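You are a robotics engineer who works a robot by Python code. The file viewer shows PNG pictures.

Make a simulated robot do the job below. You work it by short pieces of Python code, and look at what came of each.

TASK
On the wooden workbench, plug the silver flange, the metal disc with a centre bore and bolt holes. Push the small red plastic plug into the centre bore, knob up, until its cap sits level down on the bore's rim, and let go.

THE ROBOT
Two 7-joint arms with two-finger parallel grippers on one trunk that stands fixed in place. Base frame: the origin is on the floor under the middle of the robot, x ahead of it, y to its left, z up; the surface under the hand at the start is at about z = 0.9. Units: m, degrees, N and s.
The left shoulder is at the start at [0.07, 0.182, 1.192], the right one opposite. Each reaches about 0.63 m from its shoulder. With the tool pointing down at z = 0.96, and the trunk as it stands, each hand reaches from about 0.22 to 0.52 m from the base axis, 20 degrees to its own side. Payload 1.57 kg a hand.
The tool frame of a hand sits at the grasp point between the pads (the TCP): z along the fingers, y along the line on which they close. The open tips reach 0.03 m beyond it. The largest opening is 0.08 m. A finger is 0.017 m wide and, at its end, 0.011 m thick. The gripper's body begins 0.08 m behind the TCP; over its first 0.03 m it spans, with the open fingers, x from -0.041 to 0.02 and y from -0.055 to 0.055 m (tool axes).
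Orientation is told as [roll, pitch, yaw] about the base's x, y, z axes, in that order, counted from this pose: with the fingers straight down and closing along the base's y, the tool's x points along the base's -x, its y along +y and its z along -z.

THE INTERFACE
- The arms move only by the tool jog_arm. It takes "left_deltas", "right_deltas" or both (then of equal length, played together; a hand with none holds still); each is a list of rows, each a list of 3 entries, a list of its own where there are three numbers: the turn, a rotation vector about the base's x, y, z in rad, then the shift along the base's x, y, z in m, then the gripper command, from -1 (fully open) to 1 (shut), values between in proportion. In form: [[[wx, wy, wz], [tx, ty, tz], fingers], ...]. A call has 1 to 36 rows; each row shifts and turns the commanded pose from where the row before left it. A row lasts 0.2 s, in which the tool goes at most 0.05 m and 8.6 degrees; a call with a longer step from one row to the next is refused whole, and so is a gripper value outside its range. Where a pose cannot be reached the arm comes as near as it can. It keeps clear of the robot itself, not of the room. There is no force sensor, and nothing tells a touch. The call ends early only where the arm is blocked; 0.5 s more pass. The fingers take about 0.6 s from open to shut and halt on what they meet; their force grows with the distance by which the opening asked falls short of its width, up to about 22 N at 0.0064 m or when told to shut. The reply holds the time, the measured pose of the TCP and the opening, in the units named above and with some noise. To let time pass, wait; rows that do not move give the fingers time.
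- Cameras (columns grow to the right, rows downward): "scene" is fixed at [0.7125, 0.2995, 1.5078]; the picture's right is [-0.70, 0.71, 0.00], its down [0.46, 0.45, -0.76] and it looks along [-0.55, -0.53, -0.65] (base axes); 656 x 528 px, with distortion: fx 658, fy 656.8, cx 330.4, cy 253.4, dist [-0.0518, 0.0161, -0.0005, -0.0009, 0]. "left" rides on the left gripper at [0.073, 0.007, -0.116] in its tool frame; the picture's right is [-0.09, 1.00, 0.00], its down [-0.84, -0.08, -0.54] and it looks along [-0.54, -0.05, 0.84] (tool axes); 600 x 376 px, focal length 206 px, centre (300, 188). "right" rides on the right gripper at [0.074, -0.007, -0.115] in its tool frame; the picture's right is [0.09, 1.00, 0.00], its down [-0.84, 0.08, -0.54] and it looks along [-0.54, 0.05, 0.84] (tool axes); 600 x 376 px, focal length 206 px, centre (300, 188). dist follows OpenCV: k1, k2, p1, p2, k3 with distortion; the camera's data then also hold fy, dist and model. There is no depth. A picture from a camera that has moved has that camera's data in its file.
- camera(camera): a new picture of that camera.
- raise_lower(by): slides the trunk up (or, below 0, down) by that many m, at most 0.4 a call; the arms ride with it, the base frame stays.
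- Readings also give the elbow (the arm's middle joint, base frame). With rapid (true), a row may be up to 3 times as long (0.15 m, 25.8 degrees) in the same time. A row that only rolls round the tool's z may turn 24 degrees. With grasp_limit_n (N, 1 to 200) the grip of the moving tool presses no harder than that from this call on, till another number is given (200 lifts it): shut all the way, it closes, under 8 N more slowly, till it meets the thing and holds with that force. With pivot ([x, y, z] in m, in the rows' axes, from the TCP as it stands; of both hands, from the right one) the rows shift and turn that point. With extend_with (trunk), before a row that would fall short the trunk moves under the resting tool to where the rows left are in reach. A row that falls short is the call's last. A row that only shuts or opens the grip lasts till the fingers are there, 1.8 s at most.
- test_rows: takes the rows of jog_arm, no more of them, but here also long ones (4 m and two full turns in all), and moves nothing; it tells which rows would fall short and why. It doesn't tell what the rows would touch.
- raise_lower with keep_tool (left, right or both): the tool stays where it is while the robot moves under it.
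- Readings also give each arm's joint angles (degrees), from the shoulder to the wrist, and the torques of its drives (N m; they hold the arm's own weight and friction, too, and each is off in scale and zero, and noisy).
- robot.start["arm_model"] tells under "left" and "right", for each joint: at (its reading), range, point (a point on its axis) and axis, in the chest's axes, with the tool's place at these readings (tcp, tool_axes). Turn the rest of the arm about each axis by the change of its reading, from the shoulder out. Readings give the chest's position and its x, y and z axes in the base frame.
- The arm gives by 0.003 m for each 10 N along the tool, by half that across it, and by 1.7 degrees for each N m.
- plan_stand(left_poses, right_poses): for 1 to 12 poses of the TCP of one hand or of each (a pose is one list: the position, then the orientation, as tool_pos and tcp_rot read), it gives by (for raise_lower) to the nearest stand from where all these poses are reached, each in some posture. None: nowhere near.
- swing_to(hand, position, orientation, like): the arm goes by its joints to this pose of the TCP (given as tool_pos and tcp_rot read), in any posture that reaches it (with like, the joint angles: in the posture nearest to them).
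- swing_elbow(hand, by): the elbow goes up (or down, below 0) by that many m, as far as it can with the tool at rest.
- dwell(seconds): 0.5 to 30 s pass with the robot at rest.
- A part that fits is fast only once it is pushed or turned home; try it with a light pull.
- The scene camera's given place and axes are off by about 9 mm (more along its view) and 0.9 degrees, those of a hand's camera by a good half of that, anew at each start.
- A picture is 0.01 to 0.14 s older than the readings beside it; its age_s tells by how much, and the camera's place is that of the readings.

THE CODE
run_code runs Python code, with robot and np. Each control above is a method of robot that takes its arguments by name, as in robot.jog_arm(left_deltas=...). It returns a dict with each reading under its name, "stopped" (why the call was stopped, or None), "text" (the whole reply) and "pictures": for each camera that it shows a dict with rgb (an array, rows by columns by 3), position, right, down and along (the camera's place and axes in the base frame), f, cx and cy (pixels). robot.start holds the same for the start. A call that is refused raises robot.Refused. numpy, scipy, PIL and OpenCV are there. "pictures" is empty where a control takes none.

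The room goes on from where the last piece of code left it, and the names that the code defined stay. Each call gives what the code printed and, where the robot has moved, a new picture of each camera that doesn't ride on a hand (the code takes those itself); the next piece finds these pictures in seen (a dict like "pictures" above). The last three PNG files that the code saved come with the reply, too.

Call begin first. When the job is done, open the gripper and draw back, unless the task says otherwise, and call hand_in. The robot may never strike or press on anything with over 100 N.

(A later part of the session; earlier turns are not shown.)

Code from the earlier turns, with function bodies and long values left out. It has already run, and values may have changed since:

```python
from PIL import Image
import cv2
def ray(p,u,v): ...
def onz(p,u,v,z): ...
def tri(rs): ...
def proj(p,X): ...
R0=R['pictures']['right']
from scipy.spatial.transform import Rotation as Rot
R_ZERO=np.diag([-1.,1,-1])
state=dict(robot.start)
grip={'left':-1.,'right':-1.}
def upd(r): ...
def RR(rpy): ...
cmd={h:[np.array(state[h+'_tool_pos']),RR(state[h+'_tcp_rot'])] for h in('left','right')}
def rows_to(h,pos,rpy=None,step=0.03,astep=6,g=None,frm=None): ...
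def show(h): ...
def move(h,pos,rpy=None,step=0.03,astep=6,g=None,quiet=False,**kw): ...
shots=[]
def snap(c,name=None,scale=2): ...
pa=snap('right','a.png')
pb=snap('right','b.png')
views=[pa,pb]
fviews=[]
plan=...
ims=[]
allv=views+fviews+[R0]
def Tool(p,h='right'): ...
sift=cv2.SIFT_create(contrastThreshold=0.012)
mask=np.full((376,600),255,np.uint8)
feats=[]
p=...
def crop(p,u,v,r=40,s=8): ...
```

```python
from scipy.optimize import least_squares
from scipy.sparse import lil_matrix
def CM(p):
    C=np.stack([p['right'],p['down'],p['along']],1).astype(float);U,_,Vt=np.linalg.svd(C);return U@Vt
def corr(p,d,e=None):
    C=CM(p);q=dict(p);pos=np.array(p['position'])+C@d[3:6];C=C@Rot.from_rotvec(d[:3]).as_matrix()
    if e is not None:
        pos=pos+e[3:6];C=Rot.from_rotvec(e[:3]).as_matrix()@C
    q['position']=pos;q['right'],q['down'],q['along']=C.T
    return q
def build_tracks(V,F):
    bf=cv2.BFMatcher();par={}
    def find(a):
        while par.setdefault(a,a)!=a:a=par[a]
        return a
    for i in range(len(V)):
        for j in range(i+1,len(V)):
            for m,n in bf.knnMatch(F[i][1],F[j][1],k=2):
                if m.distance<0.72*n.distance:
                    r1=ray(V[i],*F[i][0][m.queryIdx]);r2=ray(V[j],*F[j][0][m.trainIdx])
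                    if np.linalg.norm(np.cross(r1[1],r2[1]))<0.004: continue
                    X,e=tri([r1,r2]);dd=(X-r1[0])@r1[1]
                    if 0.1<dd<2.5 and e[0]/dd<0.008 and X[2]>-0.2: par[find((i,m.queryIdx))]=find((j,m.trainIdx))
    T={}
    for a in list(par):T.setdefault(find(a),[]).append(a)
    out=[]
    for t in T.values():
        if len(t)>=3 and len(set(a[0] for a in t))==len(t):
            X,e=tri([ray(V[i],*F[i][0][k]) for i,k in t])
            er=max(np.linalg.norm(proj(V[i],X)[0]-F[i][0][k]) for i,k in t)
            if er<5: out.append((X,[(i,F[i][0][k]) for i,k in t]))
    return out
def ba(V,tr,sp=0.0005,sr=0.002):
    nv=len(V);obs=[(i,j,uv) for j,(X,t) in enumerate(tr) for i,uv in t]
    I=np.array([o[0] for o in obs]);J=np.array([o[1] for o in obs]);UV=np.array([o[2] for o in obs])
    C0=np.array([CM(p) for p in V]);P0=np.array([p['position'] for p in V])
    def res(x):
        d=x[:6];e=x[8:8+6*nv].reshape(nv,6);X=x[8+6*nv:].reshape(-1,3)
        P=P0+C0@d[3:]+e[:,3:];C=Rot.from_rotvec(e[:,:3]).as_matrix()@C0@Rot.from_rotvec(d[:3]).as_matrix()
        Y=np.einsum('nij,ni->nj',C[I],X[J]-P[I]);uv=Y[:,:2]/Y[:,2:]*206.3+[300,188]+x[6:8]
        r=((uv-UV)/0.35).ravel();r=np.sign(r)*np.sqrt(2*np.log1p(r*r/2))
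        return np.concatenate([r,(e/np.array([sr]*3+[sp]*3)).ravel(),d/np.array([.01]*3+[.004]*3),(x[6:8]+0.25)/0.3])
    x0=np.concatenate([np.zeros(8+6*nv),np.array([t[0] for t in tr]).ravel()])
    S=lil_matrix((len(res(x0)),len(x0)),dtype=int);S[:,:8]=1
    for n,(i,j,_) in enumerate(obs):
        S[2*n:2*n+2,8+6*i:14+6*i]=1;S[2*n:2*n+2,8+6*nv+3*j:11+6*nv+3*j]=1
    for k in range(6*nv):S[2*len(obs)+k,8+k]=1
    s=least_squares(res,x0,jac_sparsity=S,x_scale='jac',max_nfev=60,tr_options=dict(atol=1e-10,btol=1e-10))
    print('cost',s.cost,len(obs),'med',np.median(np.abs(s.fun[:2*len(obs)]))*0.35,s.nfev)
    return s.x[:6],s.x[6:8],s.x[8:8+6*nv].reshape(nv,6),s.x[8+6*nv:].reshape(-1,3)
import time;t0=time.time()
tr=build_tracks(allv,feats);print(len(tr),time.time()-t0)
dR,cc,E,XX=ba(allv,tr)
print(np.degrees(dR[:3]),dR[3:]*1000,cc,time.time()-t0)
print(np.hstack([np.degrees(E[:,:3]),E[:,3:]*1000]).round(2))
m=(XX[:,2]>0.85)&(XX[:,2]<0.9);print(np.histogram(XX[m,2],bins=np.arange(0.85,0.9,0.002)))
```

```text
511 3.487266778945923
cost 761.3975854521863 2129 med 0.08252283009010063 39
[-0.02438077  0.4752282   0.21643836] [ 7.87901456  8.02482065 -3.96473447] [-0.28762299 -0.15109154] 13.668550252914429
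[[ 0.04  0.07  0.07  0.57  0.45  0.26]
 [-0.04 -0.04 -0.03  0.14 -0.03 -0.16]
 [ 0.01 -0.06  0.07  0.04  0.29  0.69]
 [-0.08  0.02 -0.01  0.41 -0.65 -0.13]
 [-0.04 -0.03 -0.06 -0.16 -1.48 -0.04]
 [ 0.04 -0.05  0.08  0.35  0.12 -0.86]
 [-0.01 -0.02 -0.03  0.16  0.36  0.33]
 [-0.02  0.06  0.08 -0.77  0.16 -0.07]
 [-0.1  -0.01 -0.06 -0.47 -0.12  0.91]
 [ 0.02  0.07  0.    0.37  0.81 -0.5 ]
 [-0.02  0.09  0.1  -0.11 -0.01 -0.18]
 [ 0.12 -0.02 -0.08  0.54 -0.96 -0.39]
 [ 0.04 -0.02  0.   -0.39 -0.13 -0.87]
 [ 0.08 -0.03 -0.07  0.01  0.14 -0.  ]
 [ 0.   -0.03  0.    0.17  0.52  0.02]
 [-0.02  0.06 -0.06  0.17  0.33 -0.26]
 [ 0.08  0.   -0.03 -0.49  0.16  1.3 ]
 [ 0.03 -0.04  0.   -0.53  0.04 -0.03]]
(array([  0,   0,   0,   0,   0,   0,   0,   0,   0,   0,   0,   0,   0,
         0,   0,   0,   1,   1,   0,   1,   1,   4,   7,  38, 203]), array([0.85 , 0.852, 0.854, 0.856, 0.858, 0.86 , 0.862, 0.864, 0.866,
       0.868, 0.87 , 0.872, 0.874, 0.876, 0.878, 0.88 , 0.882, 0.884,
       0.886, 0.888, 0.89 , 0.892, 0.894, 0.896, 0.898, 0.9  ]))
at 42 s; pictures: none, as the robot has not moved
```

```python
from scipy.ndimage import map_coordinates, gaussian_filter
def fix(p,e=None):
    q=corr(p,dR,e);q['cx']=300.0-0.5+0*cc[0];q['cy']=188.0-0.5;return q
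# SIFT keypoints carry +0.25px bias -> pixel-index principal point = cc-0.25
def fix(p,e=None):
    q=corr(p,dR,e);q['cx']=300.0+cc[0]-0.25;q['cy']=188.0+cc[1]-0.25;return q
CV=[fix(p,e) for p,e in zip(allv,E)]
m=(XX[:,2]>0.893)&(XX[:,2]<0.905)&(XX[:,0]<0.6)&(XX[:,0]>0.29)
A=np.c_[XX[m,0]-0.32,XX[m,1],np.ones(m.sum())];print('table',np.linalg.lstsq(A,XX[m,2],rcond=None)[0],np.median(XX[m,2]))
def circ(c,r,n=72):
    a=np.linspace(0,2*np.pi,n,endpoint=False);return np.array(c)+r*np.c_[np.cos(a),np.sin(a),0*a]
def edges(q,c,r,chan,w=2.5,n=72,sign=0,thr=0):
    uv=proj(q,circ(c,r,n));t=np.roll(uv,-1,0)-np.roll(uv,1,0);nr=np.c_[t[:,1],-t[:,0]];nr/=np.linalg.norm(nr,axis=1)[:,None]
    nr*=np.sign(((uv-uv.mean(0))*nr).sum(1))[:,None]
    s=np.arange(-w-.5,w+.51,0.1);out=[]
    for a,b in zip(uv,nr):
        P=a+s[:,None]*b;v=map_coordinates(chan,[P[:,1],P[:,0]],order=1,mode='nearest');g=v[10:]-v[:-10]
        g=np.abs(g) if sign==0 else g*sign
        g=gaussian_filter(g,2);k=np.argmax(g)
        if 0<k<len(g)-1 and g[k]>thr: out.append(P[k+5])
    return np.array(out).reshape(-1,2)
def fitcirc(qs,chans,c,r,ws=(4,2,1.5),sign=0,thr=0,fixz=False):
    x=np.r_[c,r]
    for w in ws:
        Es=[edges(q,x[:3],x[3],ch,w,sign=sign,thr=thr) for q,ch in zip(qs,chans)]
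        Rs=[(np.array(q['position']),np.array([ray(q,*e)[1] for e in Ee])) for q,Ee in zip(qs,Es) if len(Ee)]
        def res(y):
            z=c[2] if fixz else y[2]
            o=np.concatenate([np.linalg.norm((p+D*((z-p[2])/D[:,2])[:,None])[:,:2]-y[:2],axis=1)-y[3] for p,D in Rs])*1000
            return np.r_[o,(y[2]-c[2])*1000*fixz]
        s=least_squares(res,x,loss='cauchy',f_scale=0.3,x_scale=0.001);x=s.x
    return x,np.median(np.abs(s.fun)),len(s.fun)
def redch(p):
    a=p['rgb'].astype(float);return (a[...,0]-a[...,1])
def gray(p): return p['rgb'].astype(float).mean(2)
def green(p): return p['rgb'][...,1].astype(float)
pv=[CV[i] for i in (0,1,2,3,5,7,8,9,10)]
print(tri([ray(CV[1],297.7,144.7),ray(CV[10],110.5,110),ray(CV[17],300.5,51)]))
c0=tri([ray(CV[1],297.7,144.7),ray(CV[10],110.5,110),ray(CV[17],300.5,51)])[0]
cap=fitcirc(pv,[redch(p) for p in pv],c0,0.02,sign=-1,thr=10);print('cap',cap)
print('head',tri([ray(CV[1],297.5,152.5),ray(CV[10],98.0,114.5)]))
h0=tri([ray(CV[1],297.5,152.5),ray(CV[10],98.0,114.5)])[0]
head=fitcirc(pv,[p['rgb'][...,0].astype(float) for p in pv],h0,0.0065,ws=(1.5,1.2),sign=-1,thr=4);print('head',head)
fv=[CV[i] for i in range(10,17)]
b0=tri([ray(CV[14],230+293/6-.5,102+350/6-.5),ray(CV[15],238+300/6-.5,58+338/6-.5),ray(CV[10],430,148)]);print(b0)
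bore=fitcirc(fv,[gray(p) for p in fv],b0[0],0.0175,ws=(2,1.5,1.2),thr=4);print('bore',bore)
boss=fitcirc(fv,[gray(p) for p in fv],bore[0][:3],0.0245,ws=(2,1.5,1.2),thr=4);print('boss',boss)
def over(q,u,v,r,s,curves):
    im=crop(q,u,v,r,s).copy()
    for X,col in curves:
        for a in proj(q,X):
            cv2.circle(im,(int(round((a[0]+.5-u+r)*s)),int(round((a[1]+.5-v+r)*s))),1,col,-1)
    return im
def overc(q,c,r,s,curves):
    u,v=np.round(proj(q,c)[0]).astype(int);return over(q,u,v,r,s,curves)
cu=[(circ(cap[0][:3],cap[0][3]),(0,255,0)),(circ(head[0][:3],head[0][3],30),(0,255,255))]
cf=[(circ(bore[0][:3],bore[0][3]),(255,0,0)),(circ(boss[0][:3],boss[0][3]),(0,255,255))]
Image.fromarray(np.vstack([np.hstack([overc(CV[i],c0,25,8,cu) for i in (1,8,10)]),np.hstack([overc(CV[i],b0[0],40,5,cf) for i in (10,11,12)]),np.hstack([overc(CV[i],b0[0],40,5,cf) for i in (13,14,15)])])).save('a.png')
```

```text
table [-1.07120432e-03 -2.84304110e-04  8.99381628e-01] 0.8992910557876355
(array([ 0.31788586, -0.25068265,  0.91272202]), [0.0004, 0.0004, 0.0007])
cap (array([ 0.31882088, -0.25100968,  0.91252438,  0.02089992]), np.float64(0.1193645608816192), 634)
head (array([ 0.31854896, -0.25097609,  0.92960517]), [0.0003, 0.0003])
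head (array([ 0.31883107, -0.25102972,  0.92913916,  0.00692088]), np.float64(0.12134317518291493), 560)
(array([0.32698252, 0.0997319 , 0.92319245]), [0.0008, 0.001, 0.0018])
bore (array([0.32891435, 0.1002943 , 0.92372858, 0.0179497 ]), np.float64(0.17487555493311824), 488)
boss (array([0.3289948 , 0.1003423 , 0.9236682 , 0.02507388]), np.float64(0.21168585902524642), 483)
at 42 s; pictures: a.png
```

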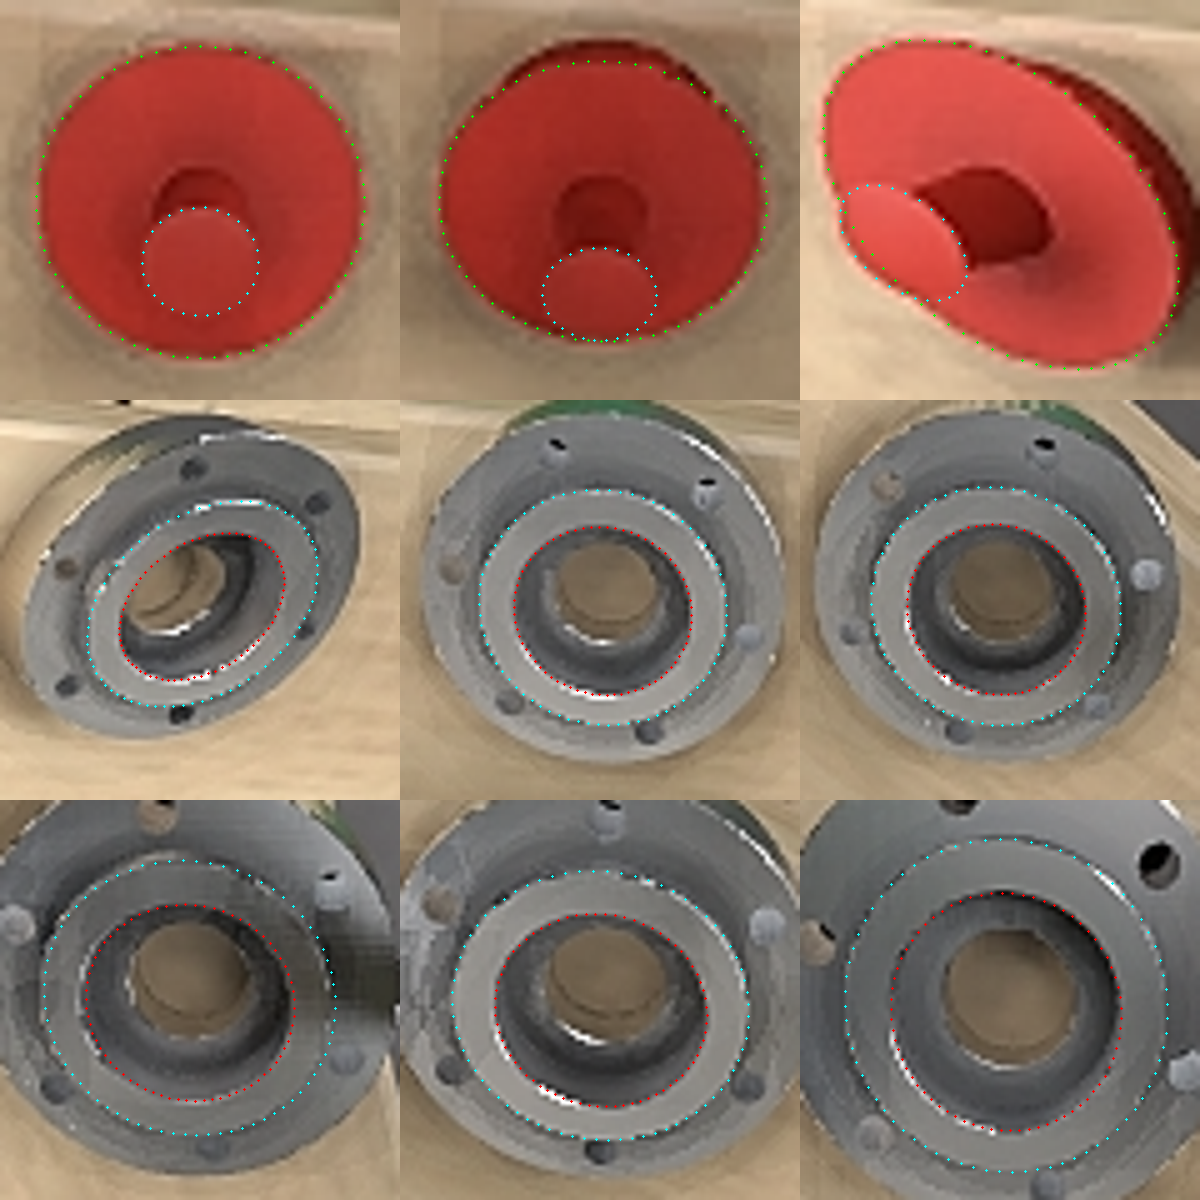

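```python
PLUG=np.array([0.3188,-0.2510,0.9125]);BORE=np.array([0.3289,0.1003,0.9237])
def rd(h='right',n=3):
    P=[];Q=[]
    for i in range(n):
        upd(robot.dwell(seconds=0.5));P.append(state[h+'_tool_pos']);Q.append(state[h+'_tcp_rot'])
    return np.mean(P,0),np.mean(Q,0),np.std(P,0)
move('right',[0.32,0.105,1.02],[0,0,0],meas=True)
move('right',[0.3188,-0.251,1.02],[0,0,0],meas=True,g=0.1)
move('right',[0.3188,-0.251,0.975],[0,0,0],meas=True,step=0.015)
print(rd())
p=fix(snap('right'))
def toolpts(q,X,h='right'):
    # tool-frame points -> base, by way of the nominal camera pose
    return X
Image.fromarray(overc(p,PLUG,60,8,cu)).save('a.png')
print(fitcirc([p],[redch(p)],PLUG,0.0209,sign=-1,thr=10,fixz=True))
```

```text
right [0.3231, 0.1036, 1.0192] [0.1, 0.0, 0.1] w 0.0797 q [97.2, -17.5, -86.4, 64.3, -84.6, 94.0, -97.8] stopped None
right [0.3168, -0.251, 1.0205] [0.1, 0.1, 0.1] w 0.0356 q [92.2, 70.9, -80.2, 117.0, -84.0, 100.1, -133.4] stopped None
right [0.3185, -0.2516, 0.9753] [0.0, 0.1, -0.1] w 0.0356 q [84.5, 71.6, -83.9, 117.7, -91.1, 91.5, -134.0] stopped None
(array([ 0.31846667, -0.2515    ,  0.9758    ]), array([ 0. ,  0. , -0.1]), array([4.71404521e-05, 0.00000000e+00, 0.00000000e+00]))
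(array([ 0.31852966, -0.24996629,  0.9125    ,  0.02099695]), np.float64(0.09532806984551001), 73)
at 49 s; pictures: scene, a.png
```

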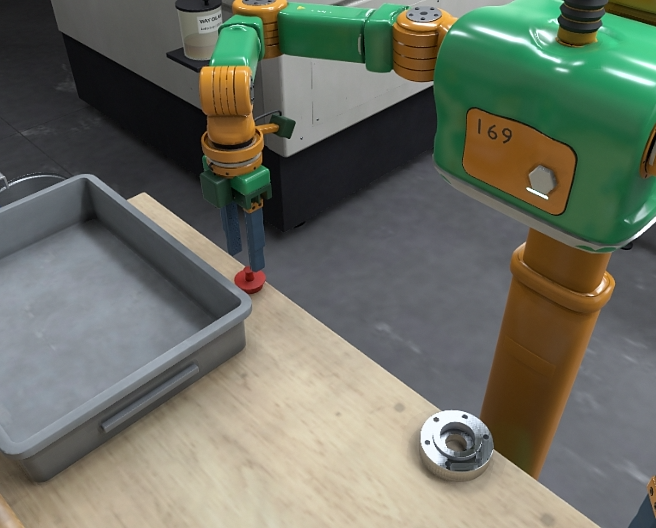

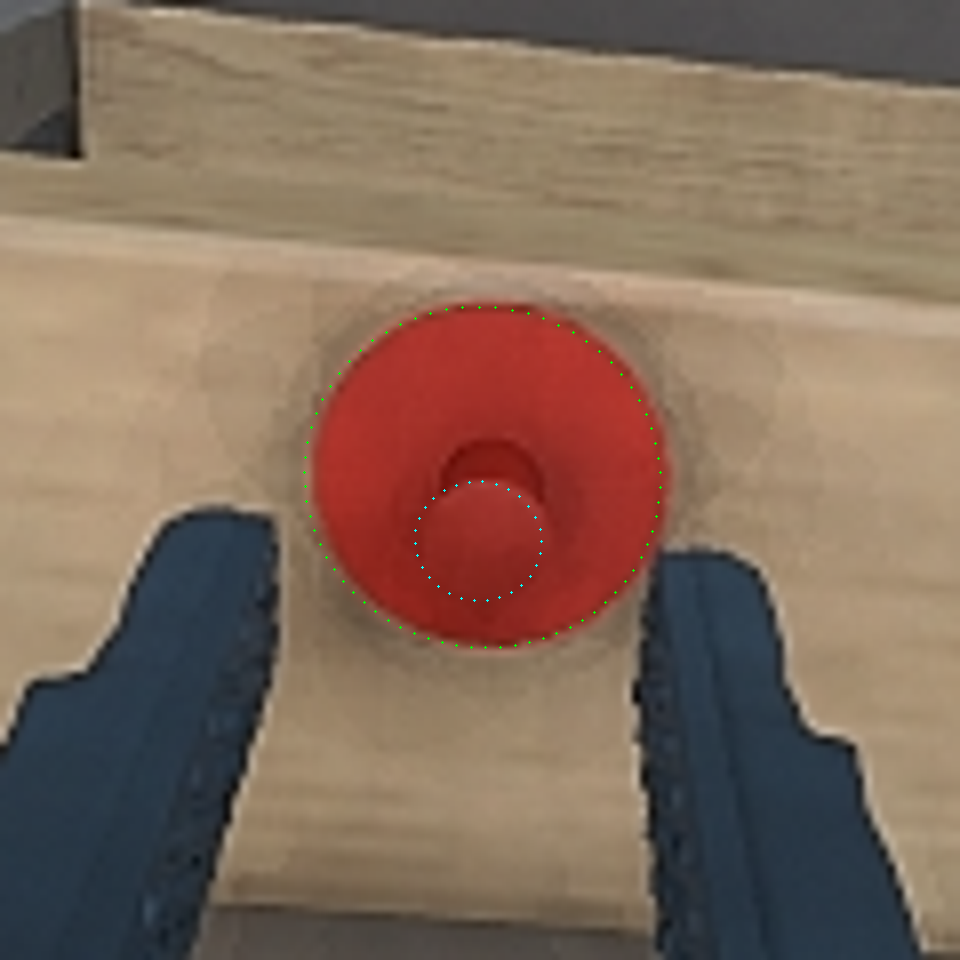

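```python
# nominal mount (mean over fresh readings)
praw=shots[-1];Rt,t=Tool(praw);Cn=Rt.T@CM(praw);Pn=Rt.T@(praw['position']-t);print(Pn,Cn.T)
def toolcam(praw):
    q=dict(praw);q['position']=Pn.copy();q['right'],q['down'],q['along']=Cn.T;return fix(q)
def rect(y0,y1,z,x=0.0085):
    c=np.array([[-x,y0,z],[x,y0,z],[x,y1,z],[-x,y1,z],[-x,y0,z]])
    return np.vstack([np.linspace(c[i],c[i+1],8) for i in range(4)])
def jog(d,w=(0,0,0),n=1,h='right',**kw):
    r=upd(robot.jog_arm(**{h+'_deltas':[[(np.array(w,float)/n).tolist(),(np.array(d,float)/n).tolist(),float(grip[h])]]*n},**kw))
    if r['stopped']:print(r['text'])
    show(h);return r
jog([0.0001,0.0015,-0.022],n=4)
print(rd(n=2))
p=fix(snap('right'));tq=toolcam(shots[-1]);w=state['right_width']/2
a=overc(p,PLUG,50,8,cu)
u,v=np.round(proj(p,PLUG)[0]).astype(int)
b=over(tq,u,v,50,8,[(rect(w,w+0.011,0.03),(255,255,0)),(rect(-w,-w-0.011,0.03),(255,255,0))])
Image.fromarray(np.hstack([a,b])).save('a.png')
print(fitcirc([p],[redch(p)],PLUG,0.0209,sign=-1,thr=10,fixz=True))
```

```text
[ 0.07398697 -0.00752914 -0.115     ] [[ 0.09443457  0.99552842 -0.00229872]
 [-0.83717931  0.07816386 -0.54131434]
 [-0.53871413  0.05304323  0.84081716]]
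right [0.321, -0.2511, 0.9533] [0.0, 0.1, -0.1] w 0.0356 q [81.1, 71.0, -85.6, 117.1, -94.4, 87.6, -133.9] stopped None
(array([ 0.32105, -0.2511 ,  0.95365]), array([ 0. ,  0. , -0.1]), array([5.e-05, 0.e+00, 5.e-05]))
(array([ 0.31816581, -0.25148817,  0.9125    ,  0.02085825]), np.float64(0.08777943472629626), 68)
at 51 s; pictures: scene, a.png
```

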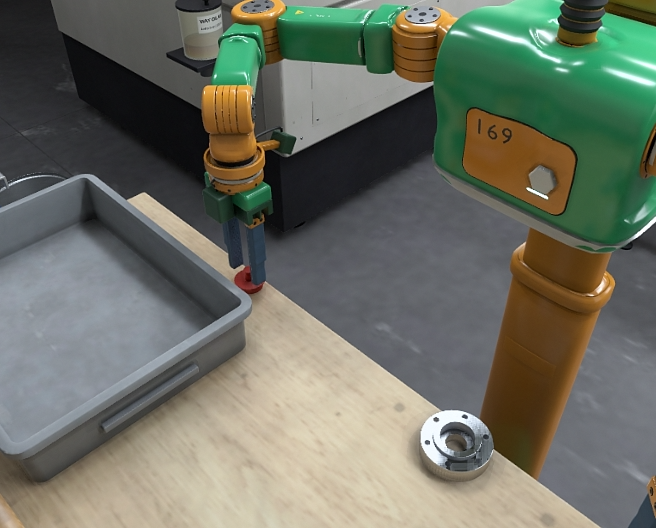

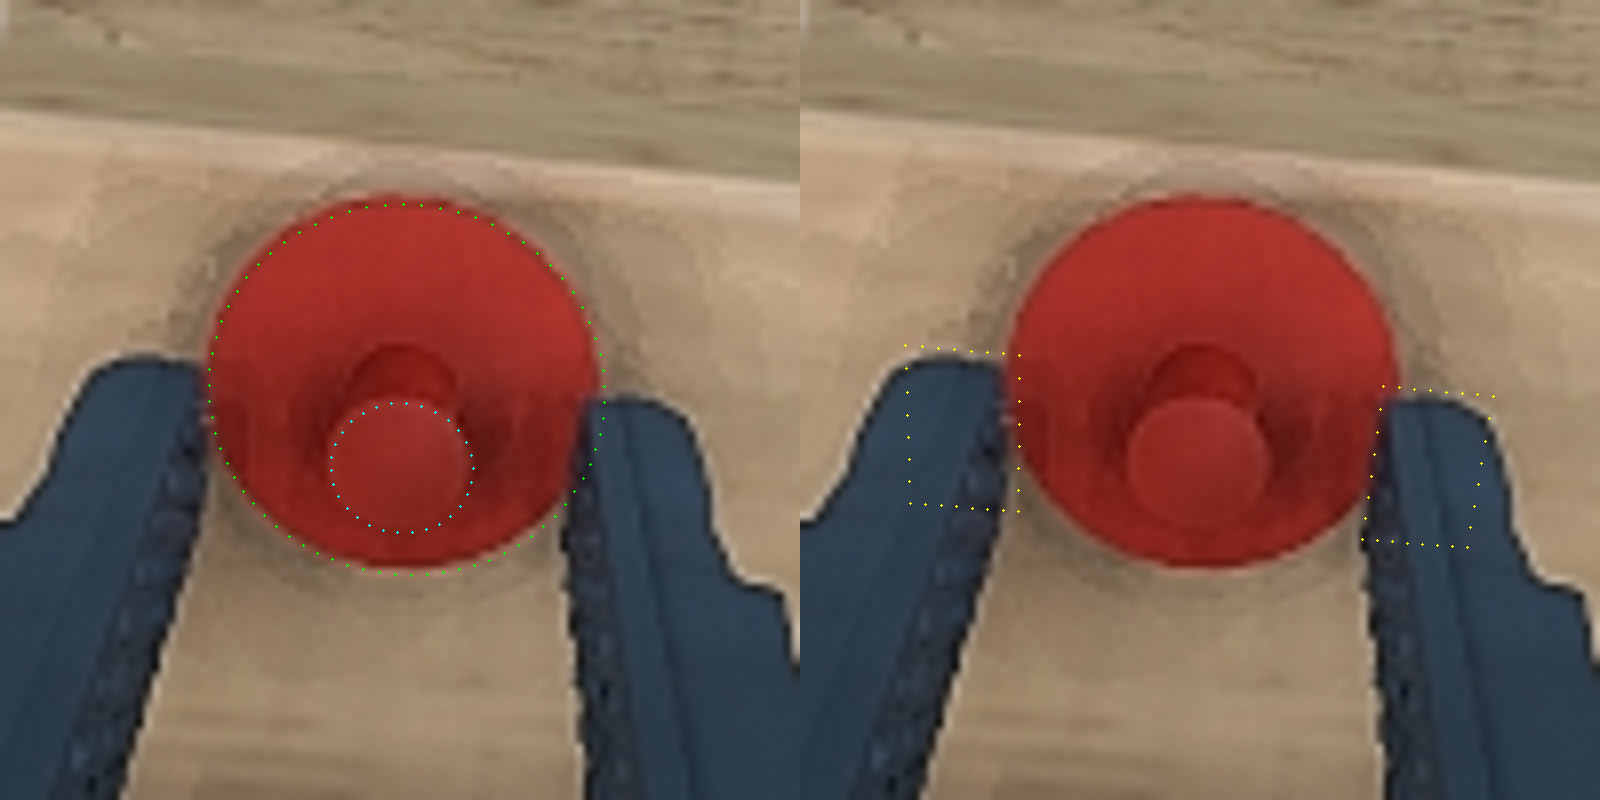

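```python
Ps=[];Cs=[]
for i in range(8):
    upd(robot.dwell(seconds=0.5));pr=snap('right');Rt,t=Tool(pr)
    Ps.append(Rt.T@(pr['position']-t));Cs.append(Rt.T@CM(pr))
    print(pr['position'],pr['right'],pr['along'],t,pr['right_rot'])
print(np.mean(Ps,0),np.std(Ps,0));print(np.mean(Cs,0).T)
jog([-0.0025,0,-0.004],n=3);print(rd(n=2))
```

```text
[ 0.2453 -0.2589  1.0682] [-0.0924  0.9957  0.001 ] [ 0.5401  0.0509 -0.8401] [ 0.321  -0.2511  0.9536] [ 0.   0.  -0.1]
[ 0.2453 -0.2589  1.0683] [-0.0924  0.9957  0.001 ] [ 0.5401  0.0509 -0.8401] [ 0.321  -0.2511  0.9537] [ 0.   0.  -0.1]
[ 0.2453 -0.2589  1.0682] [-0.0924  0.9957  0.001 ] [ 0.5401  0.0509 -0.8401] [ 0.321  -0.2511  0.9536] [ 0.   0.  -0.1]
[ 0.2453 -0.2589  1.0683] [-0.0923  0.9957  0.001 ] [ 0.5401  0.0509 -0.8401] [ 0.321  -0.2511  0.9537] [ 0.   0.  -0.1]
[ 0.2453 -0.2589  1.0682] [-0.0923  0.9957  0.001 ] [ 0.5401  0.0509 -0.8401] [ 0.321  -0.2511  0.9537] [ 0.   0.  -0.1]
[ 0.2453 -0.2589  1.0682] [-0.0924  0.9957  0.001 ] [ 0.5401  0.0509 -0.8401] [ 0.321  -0.2511  0.9536] [ 0.   0.  -0.1]
[ 0.2453 -0.2589  1.0682] [-0.0924  0.9957  0.001 ] [ 0.5401  0.0509 -0.8401] [ 0.321  -0.2511  0.9536] [ 0.   0.  -0.1]
[ 0.2453 -0.2589  1.0682] [-0.0923  0.9957  0.001 ] [ 0.5401  0.0509 -0.8401] [ 0.321  -0.2511  0.9536] [ 0.   0.  -0.1]
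[ 0.07568627 -0.00793211 -0.1145875 ] [0.00000000e+00 1.73472348e-18 3.30718914e-05]
[[ 9.40697801e-02  9.95565109e-01 -9.95098361e-04]
 [-8.36403749e-01  7.84885990e-02 -5.42465029e-01]
 [-5.39981151e-01  5.18618701e-02  8.40077795e-01]]
right [0.3191, -0.2518, 0.949] [0.0, 0.0, -0.1] w 0.0356 q [80.4, 71.3, -86.0, 117.5, -95.2, 86.8, -133.7] stopped None
(array([ 0.3192, -0.2517,  0.9491]), array([ 0. ,  0. , -0.1]), array([0., 0., 0.]))
at 57 s; pictures: scene
```

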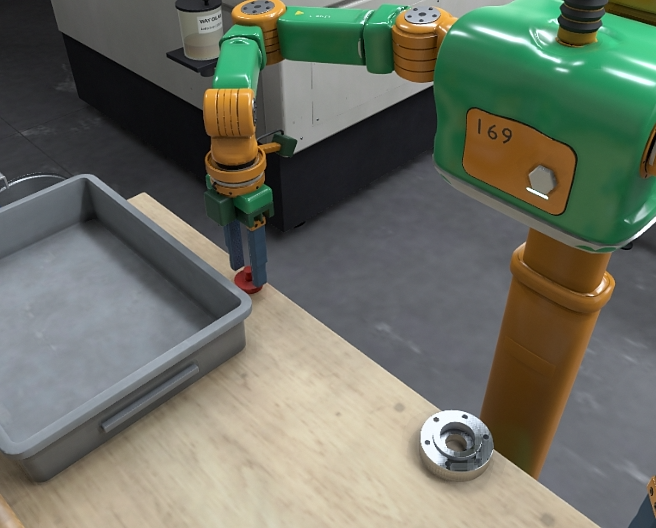

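```python
Ps=[];Cs=[]
for pr in views+fviews+[shots[-1],praw]:
    Rt,t=Tool(pr);Ps.append(Rt.T@(pr['position']-t));Cs.append(Rt.T@CM(pr))
Pn=np.mean(Ps,0);U,_,Vt=np.linalg.svd(np.mean(Cs,0));Cn=U@Vt;print(Pn,np.std(Ps,0),Cn.T)
def relcam(pr):
    # camera in base-aligned frame with TCP at reading, by the fixed mount
    Rt,t=Tool(pr);q=dict(pr);q['position']=t+Rt@Pn;q['right'],q['down'],q['along']=(Rt@Cn).T;return fix(q)
def plugrel(name=None):
    upd(robot.dwell(seconds=0.5));pr=snap('right');q=relcam(pr)
    f=fitcirc([q],[redch(q)],PLUG,0.0209,sign=-1,thr=25,fixz=True)
    g=fitcirc([q],[q['rgb'][...,0].astype(float)],f[0][:3]+[0,0,0.0166],0.0069,ws=(1.5,1.2),sign=-1,thr=3,fixz=True)
    print('cap',f,'rel mm',(f[0][:3]-pr['right_pos'])*1000,'head rel',(g[0][:3]-pr['right_pos'])*1000)
    if name:Image.fromarray(overc(q,PLUG,50,8,[(circ(f[0][:3],f[0][3]),(0,255,0)),(circ(g[0][:3],g[0][3],30),(0,255,255))])).save(name)
    return f[0][:3]-pr['right_pos']
d=plugrel()
jog([d[0],d[1],-0.0045],n=3)
d=plugrel('a.png')
```

```text
[ 0.07429731 -0.00705421 -0.11471869] [0.00086346 0.00108707 0.0009833 ] [[ 9.17708196e-02  9.95780150e-01 -9.34558575e-05]
 [-8.36994672e-01  7.70863498e-02 -5.41754200e-01]
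 [-5.39460874e-01  4.97954490e-02  8.40536958e-01]]
cap (array([ 0.31923599, -0.25130124,  0.9125    ,  0.02085386]), np.float64(0.0976713162540617), 60) rel mm [ -0.06401344   0.39875849 -36.6       ] head rel [  0.0419653    0.38556099 -20.        ]
right [0.3174, -0.2496, 0.9442] [0.0, 0.0, -0.1] w 0.0356 q [79.8, 71.0, -86.3, 117.5, -95.7, 86.1, -133.5] stopped None
cap (array([ 0.31698462, -0.25031169,  0.9125    ,  0.02074463]), np.float64(0.10562784211869472), 51) rel mm [ -0.31537711  -0.511694   -31.7       ] head rel [ -0.25645698  -0.51139381 -15.1       ]
at 59 s; pictures: scene, a.png
```

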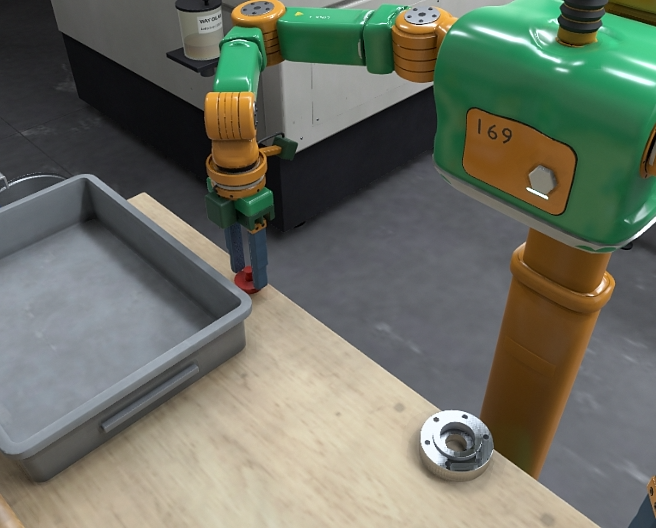

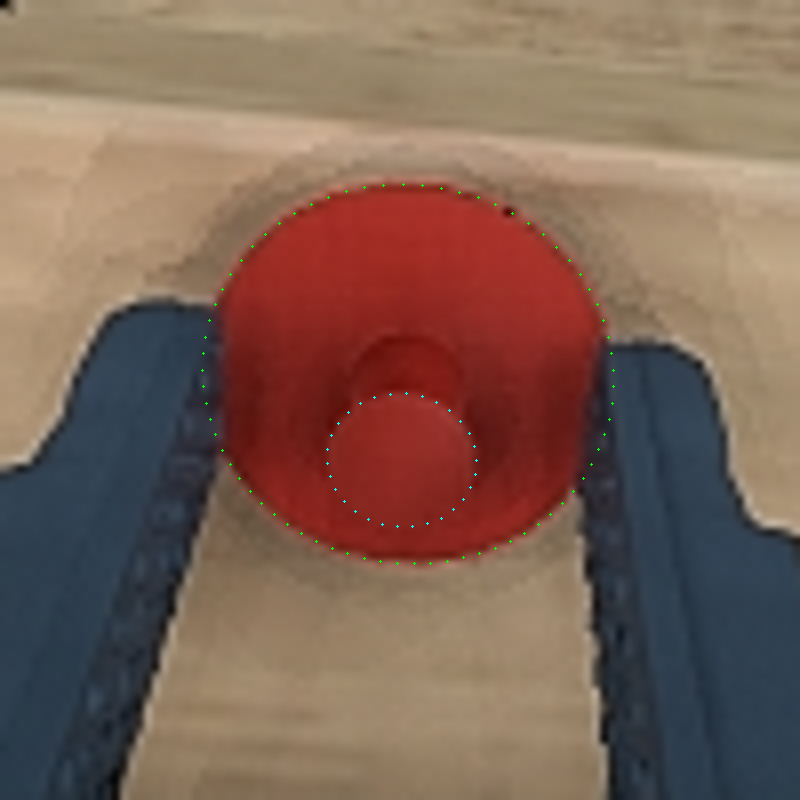

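```python
upd(robot.jog_arm(right_deltas=[[[0,0,0],[0,0,0],g] for g in (0.3,0.45,0.55,0.62,0.7,0.8,1,1,1)]));grip['right']=1.;show('right')
p1=relcam(snap('right'))
jog([0,0,0.03],n=5)
upd(robot.dwell(seconds=0.5));p2=relcam(snap('right'))
Image.fromarray(np.hstack([crop(p1,288,160,50,7),crop(p2,288,160,50,7)])).save('a.png')
```

```text
right [0.3173, -0.2495, 0.9439] [-0.1, -0.3, 0.0] w 0.0107 q [79.7, 71.1, -86.3, 117.9, -96.1, 86.0, -133.1] stopped None
right [0.3163, -0.2512, 0.975] [-0.1, -0.3, 0.0] w 0.0107 q [83.8, 71.7, -82.9, 118.8, -91.5, 91.7, -133.0] stopped None
at 63 s; pictures: scene, a.png
```

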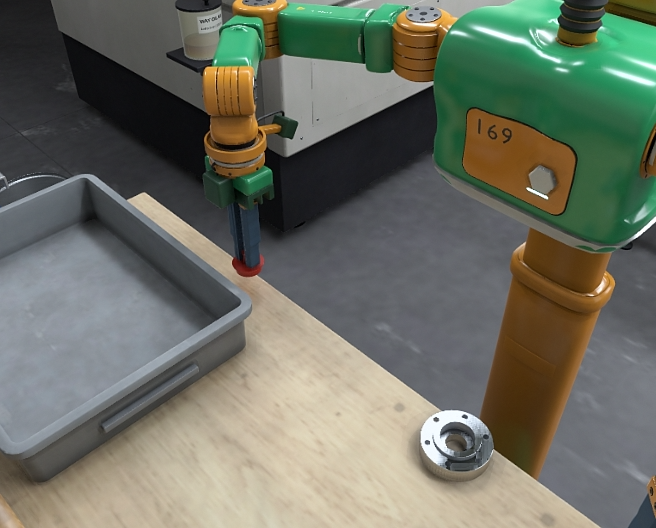

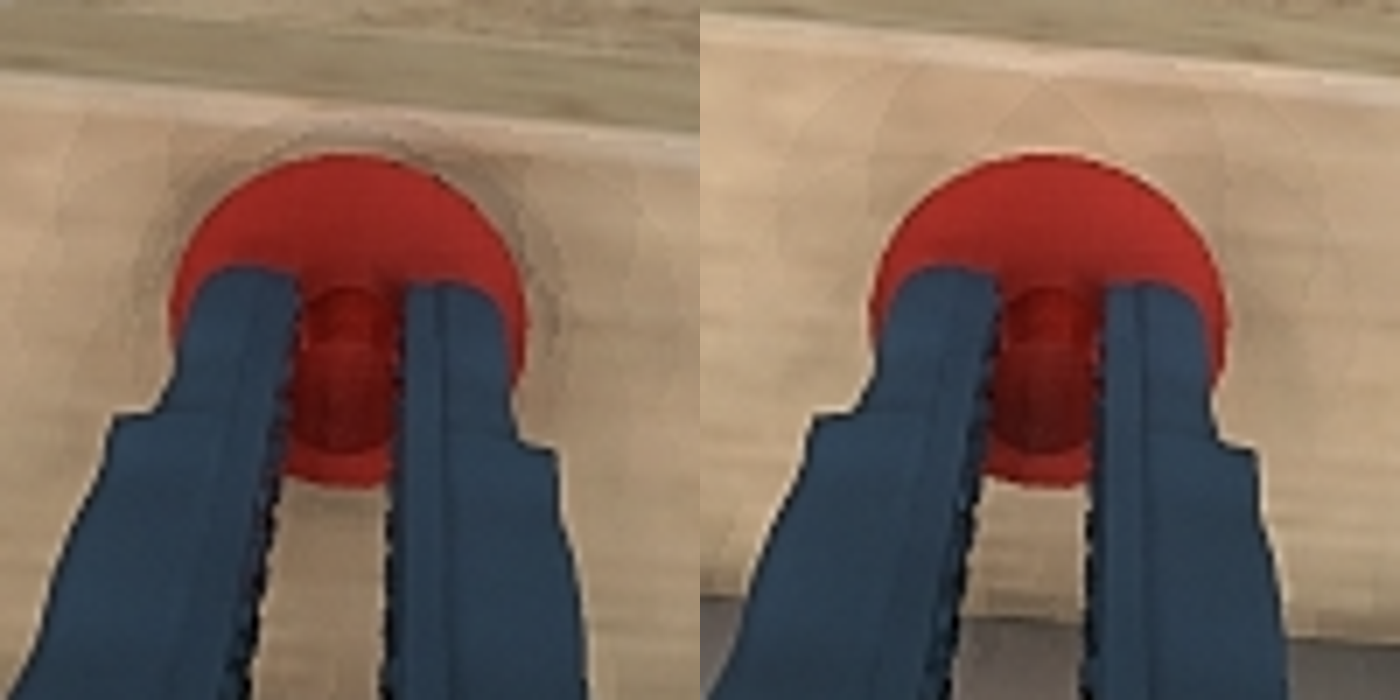

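```python
outer=fitcirc(fv,[gray(p) for p in fv],bore[0][:3]-[0,0,0.005],0.038,ws=(3,2,1.2),thr=4);print('outer',outer)
jog([0,0,0.035],n=2)
jog([0.0105,0.3513,0],n=14)
jog([0,0,-0.015],n=3)
upd(robot.dwell(seconds=0.5));q=relcam(snap('right'))
cf=[(circ(bore[0][:3],bore[0][3]),(255,0,0)),(circ(boss[0][:3],boss[0][3]),(0,255,255)),(circ(outer[0][:3],outer[0][3]),(255,255,0))]
Image.fromarray(np.hstack([over(q,288,150,55,7,cf),overc(CV[14],BORE,55,7,cf)])).save('a.png')
```

```text
outer (array([0.32906676, 0.10031348, 0.91769086, 0.03777619]), np.float64(0.2408520922218757), 465)
right [0.3188, -0.251, 1.0105] [-0.1, -0.3, 0.0] w 0.0107 q [90.0, 71.1, -81.5, 117.9, -86.4, 97.2, -133.0] stopped None
right [0.3282, 0.1004, 1.0096] [-0.1, -0.3, 0.0] w 0.0107 q [95.8, -17.2, -86.6, 63.7, -86.3, 93.8, -98.8] stopped None
right [0.3277, 0.1012, 0.994] [-0.1, -0.3, 0.0] w 0.0107 q [93.6, -17.0, -88.4, 64.5, -87.6, 91.9, -98.5] stopped None
at 69 s; pictures: scene, a.png
```

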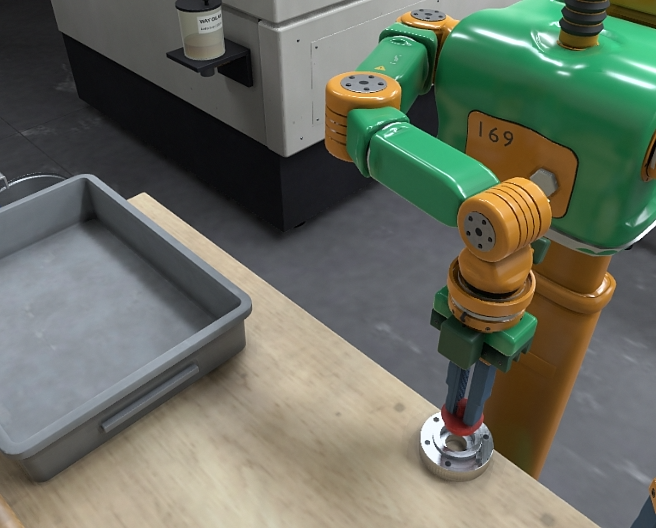

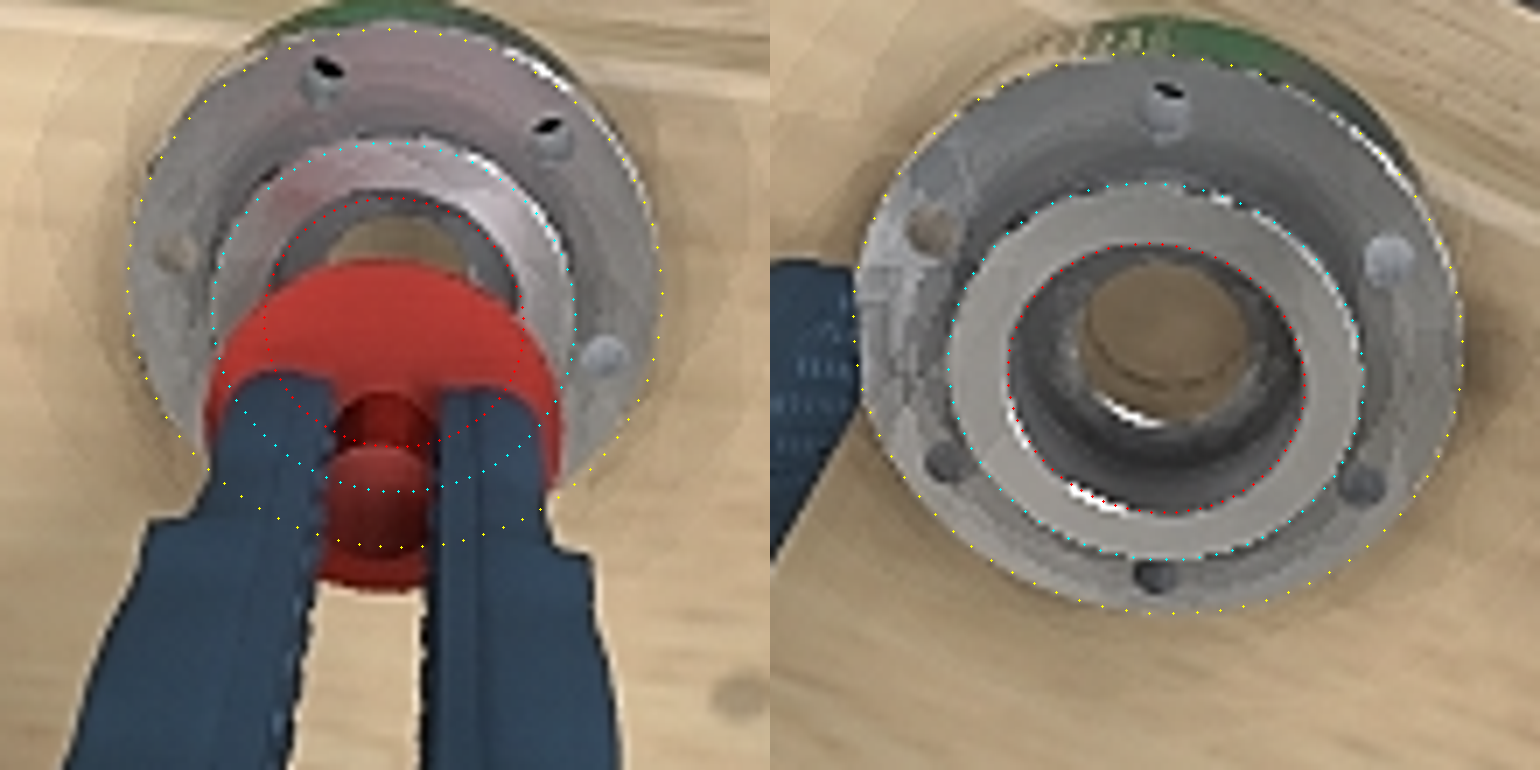

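```python
MD=[];MX=[]
for j,(X,t) in enumerate(tr):
    for i,uv in t:
        k=np.argmin(np.linalg.norm(feats[i][0]-uv,axis=1));MD.append(feats[i][1][k]);MX.append(XX[j])
MD=np.array(MD);MX=np.array(MX)
mask2=mask.copy();cv2.fillPoly(mask2,[np.array([[255,120],[325,120],[350,260],[210,260]],np.int32)],0)
def loc(q,verbose=True):
    g=cv2.cvtColor(q['rgb'],cv2.COLOR_RGB2GRAY);kp,de=sift.detectAndCompute(g,mask2)
    uv=np.array([k.pt for k in kp])-0.25;pu=proj(q,MX);A=[];B=[]
    for a,dsc in zip(uv,de):
        c=np.where(np.linalg.norm(pu-a,axis=1)<4)[0]
        if len(c):
            dd=np.linalg.norm(MD[c]-dsc,axis=1)
            if dd.min()<230:A.append(a);B.append(MX[c[dd.argmin()]])
    A=np.array(A);B=np.array(B);z=np.zeros(6)
    def res(e): return np.r_[((proj(corr(q,z,e),B)-A)/0.25).ravel(),e/np.array([.003]*3+[.0015]*3)]
    s=least_squares(res,z,loss='cauchy',x_scale=0.001)
    if verbose:print('loc',len(A),np.median(abs(s.fun))*.25,np.degrees(s.x[:3]).round(2),(s.x[3:]*1000).round(2))
    return corr(q,z,s.x)
q1=loc(p1)
f=fitcirc([q1],[redch(q1)],PLUG,0.0209,ws=(3,2,1.2),sign=-1,thr=25,fixz=True);print(f)
C1=CM(q1);plug_c=C1.T@(f[0][:3]-q1['position']);plug_n=C1.T@np.array([0,0,1.])
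def where(q):
    ql=loc(q);C=CM(ql);P=ql['position']+C@plug_c;n=C@plug_n
    bot=P-0.0132*n
    print('cap top',P.round(4),'bottom minus bore (mm)',((bot-BORE)*1000).round(2),'tilt',np.degrees(n[:2]).round(2))
    fb=fitcirc([ql],[redch(ql)],P,0.0209,ws=(2,1.2),sign=-1,thr=25,fixz=True);print('cap refit diff',((fb[0][:3]-P)*1000).round(2),fb[0][3])
    return ql,bot-BORE,n
BORE=np.array([0.32897,0.10032,0.9237])
ql,off,n=where(q)
Image.fromarray(over(ql,288,150,55,7,cf)).save('a.png')
```

```text
loc 102 0.16748825586778082 [0.01 0.04 0.03] [ 1.45 -0.86  1.41]
(array([ 0.3189143 , -0.25097804,  0.9125    ,  0.02068973]), np.float64(0.08264474874867742), 34)
loc 96 0.14934550439710392 [-0.04  0.02  0.03] [1.02 0.2  0.76]
cap top [0.3288 0.1006 0.962 ] bottom minus bore (mm) [-0.12  0.31 25.08] tilt [-0.02  0.05]
cap refit diff [0.04 0.01 0.  ] 0.020745253869526907
at 69 s; pictures: a.png
```

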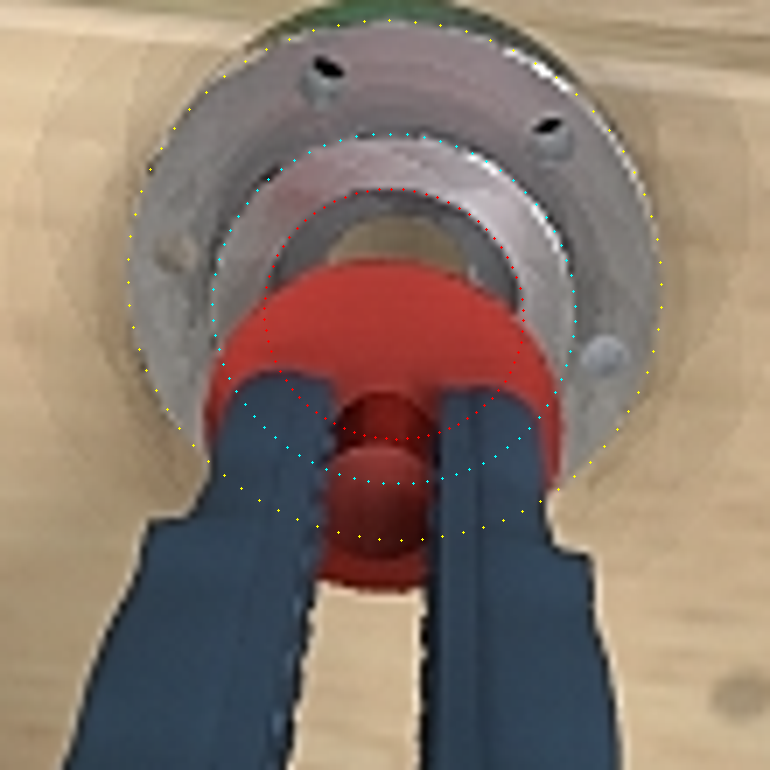

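```python
def look(name='a.png'):
    upd(robot.dwell(seconds=0.5));q=relcam(snap('right'));ql,off,n=where(q)
    print('tau',state['right_joint torques'],'w',state['right_width'])
    s=snap('scene')
    Image.fromarray(np.hstack([over(ql,288,152,60,6,cf),crop(s,457,435,60,6)])).save(name)
    return ql,off,n
jog([-off[0],-off[1],-0.022],n=6)
ql,off,n=look()
```

```text
right [0.3281, 0.1011, 0.9737] [-0.2, -0.3, 0.0] w 0.0107 q [90.6, -17.0, -90.9, 64.7, -89.4, 89.2, -98.3] stopped None
loc 92 0.1321427825207948 [-0.06  0.02  0.02] [ 0.31  0.21 -0.68]
cap top [0.3286 0.1006 0.9404] bottom minus bore (mm) [-0.32  0.25  3.54] tilt [-0.02  0.07]
cap refit diff [ 0.21 -0.01  0.  ] 0.020870992858312672
tau [6.05, -0.5, 3.06, -0.83, 0.06, -0.02, -0.01] w 0.0107
at 71 s; pictures: scene, a.png
```

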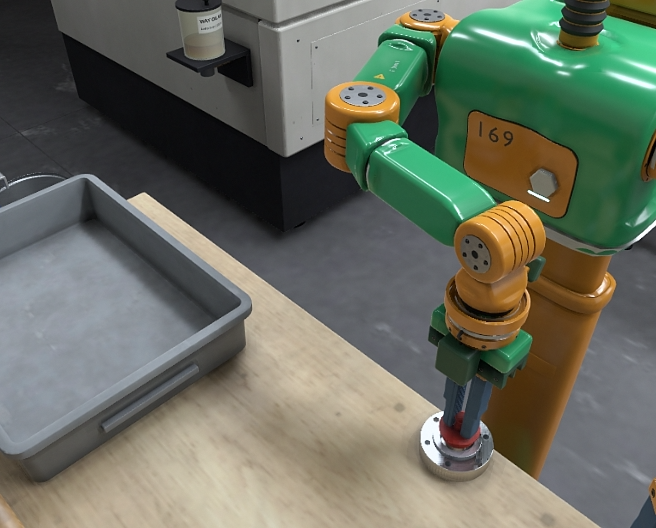

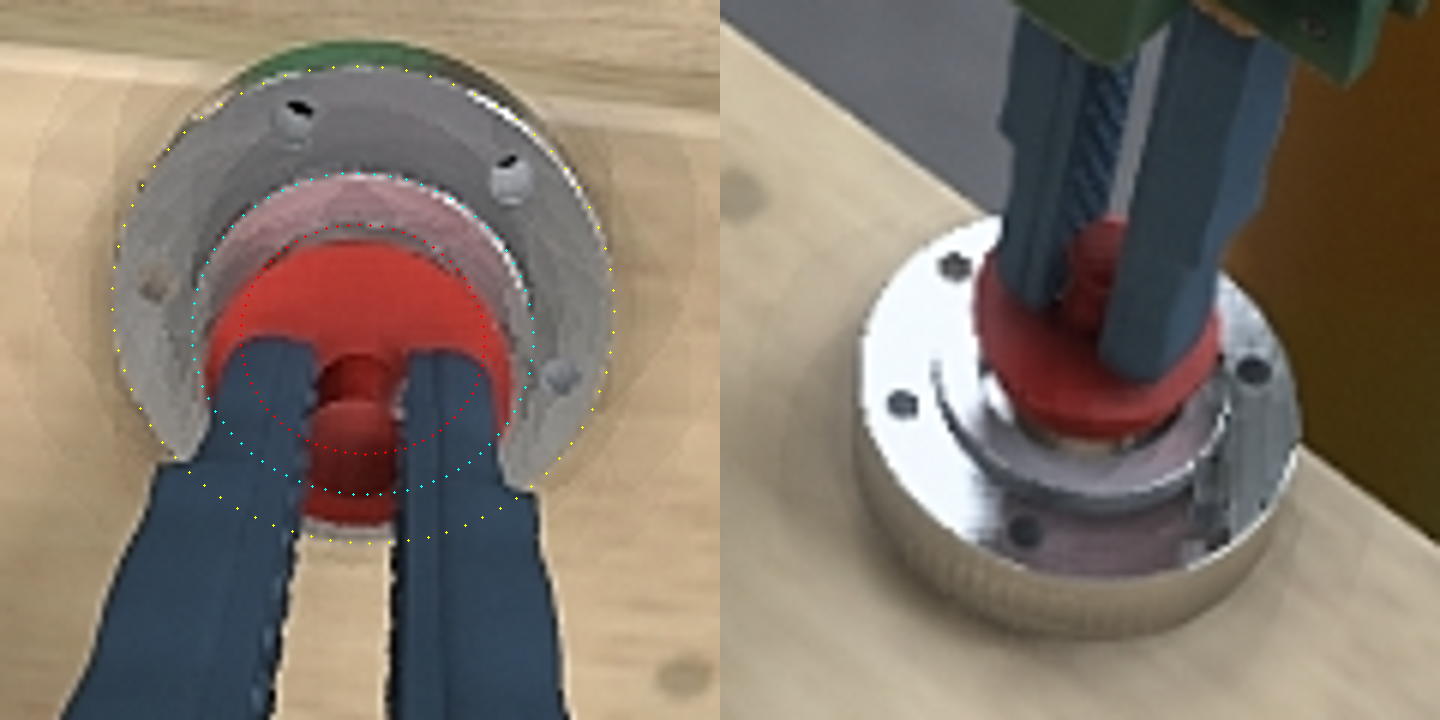

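```python
jog([0.0002,-0.00025,-0.008],n=8)
ql,off,n=look()
```

```text
right [0.3283, 0.1015, 0.9696] [-0.3, -0.7, 0.0] w 0.0109 q [90.1, -17.4, -91.6, 63.7, -89.9, 88.8, -99.0] stopped None
loc 99 0.13924002534724877 [ 0.03  0.15 -0.01] [ 0.42 -0.81  0.13]
cap top [0.3288 0.1    0.9367] bottom minus bore (mm) [-0.08 -0.39 -0.21] tilt [-0.29  0.28]
cap refit diff [ 0.88 -0.19  0.  ] 0.02110905873718335
tau [2.84, -0.13, 0.77, -1.11, -0.08, -0.19, 0.02] w 0.0107
at 74 s; pictures: scene, a.png
```

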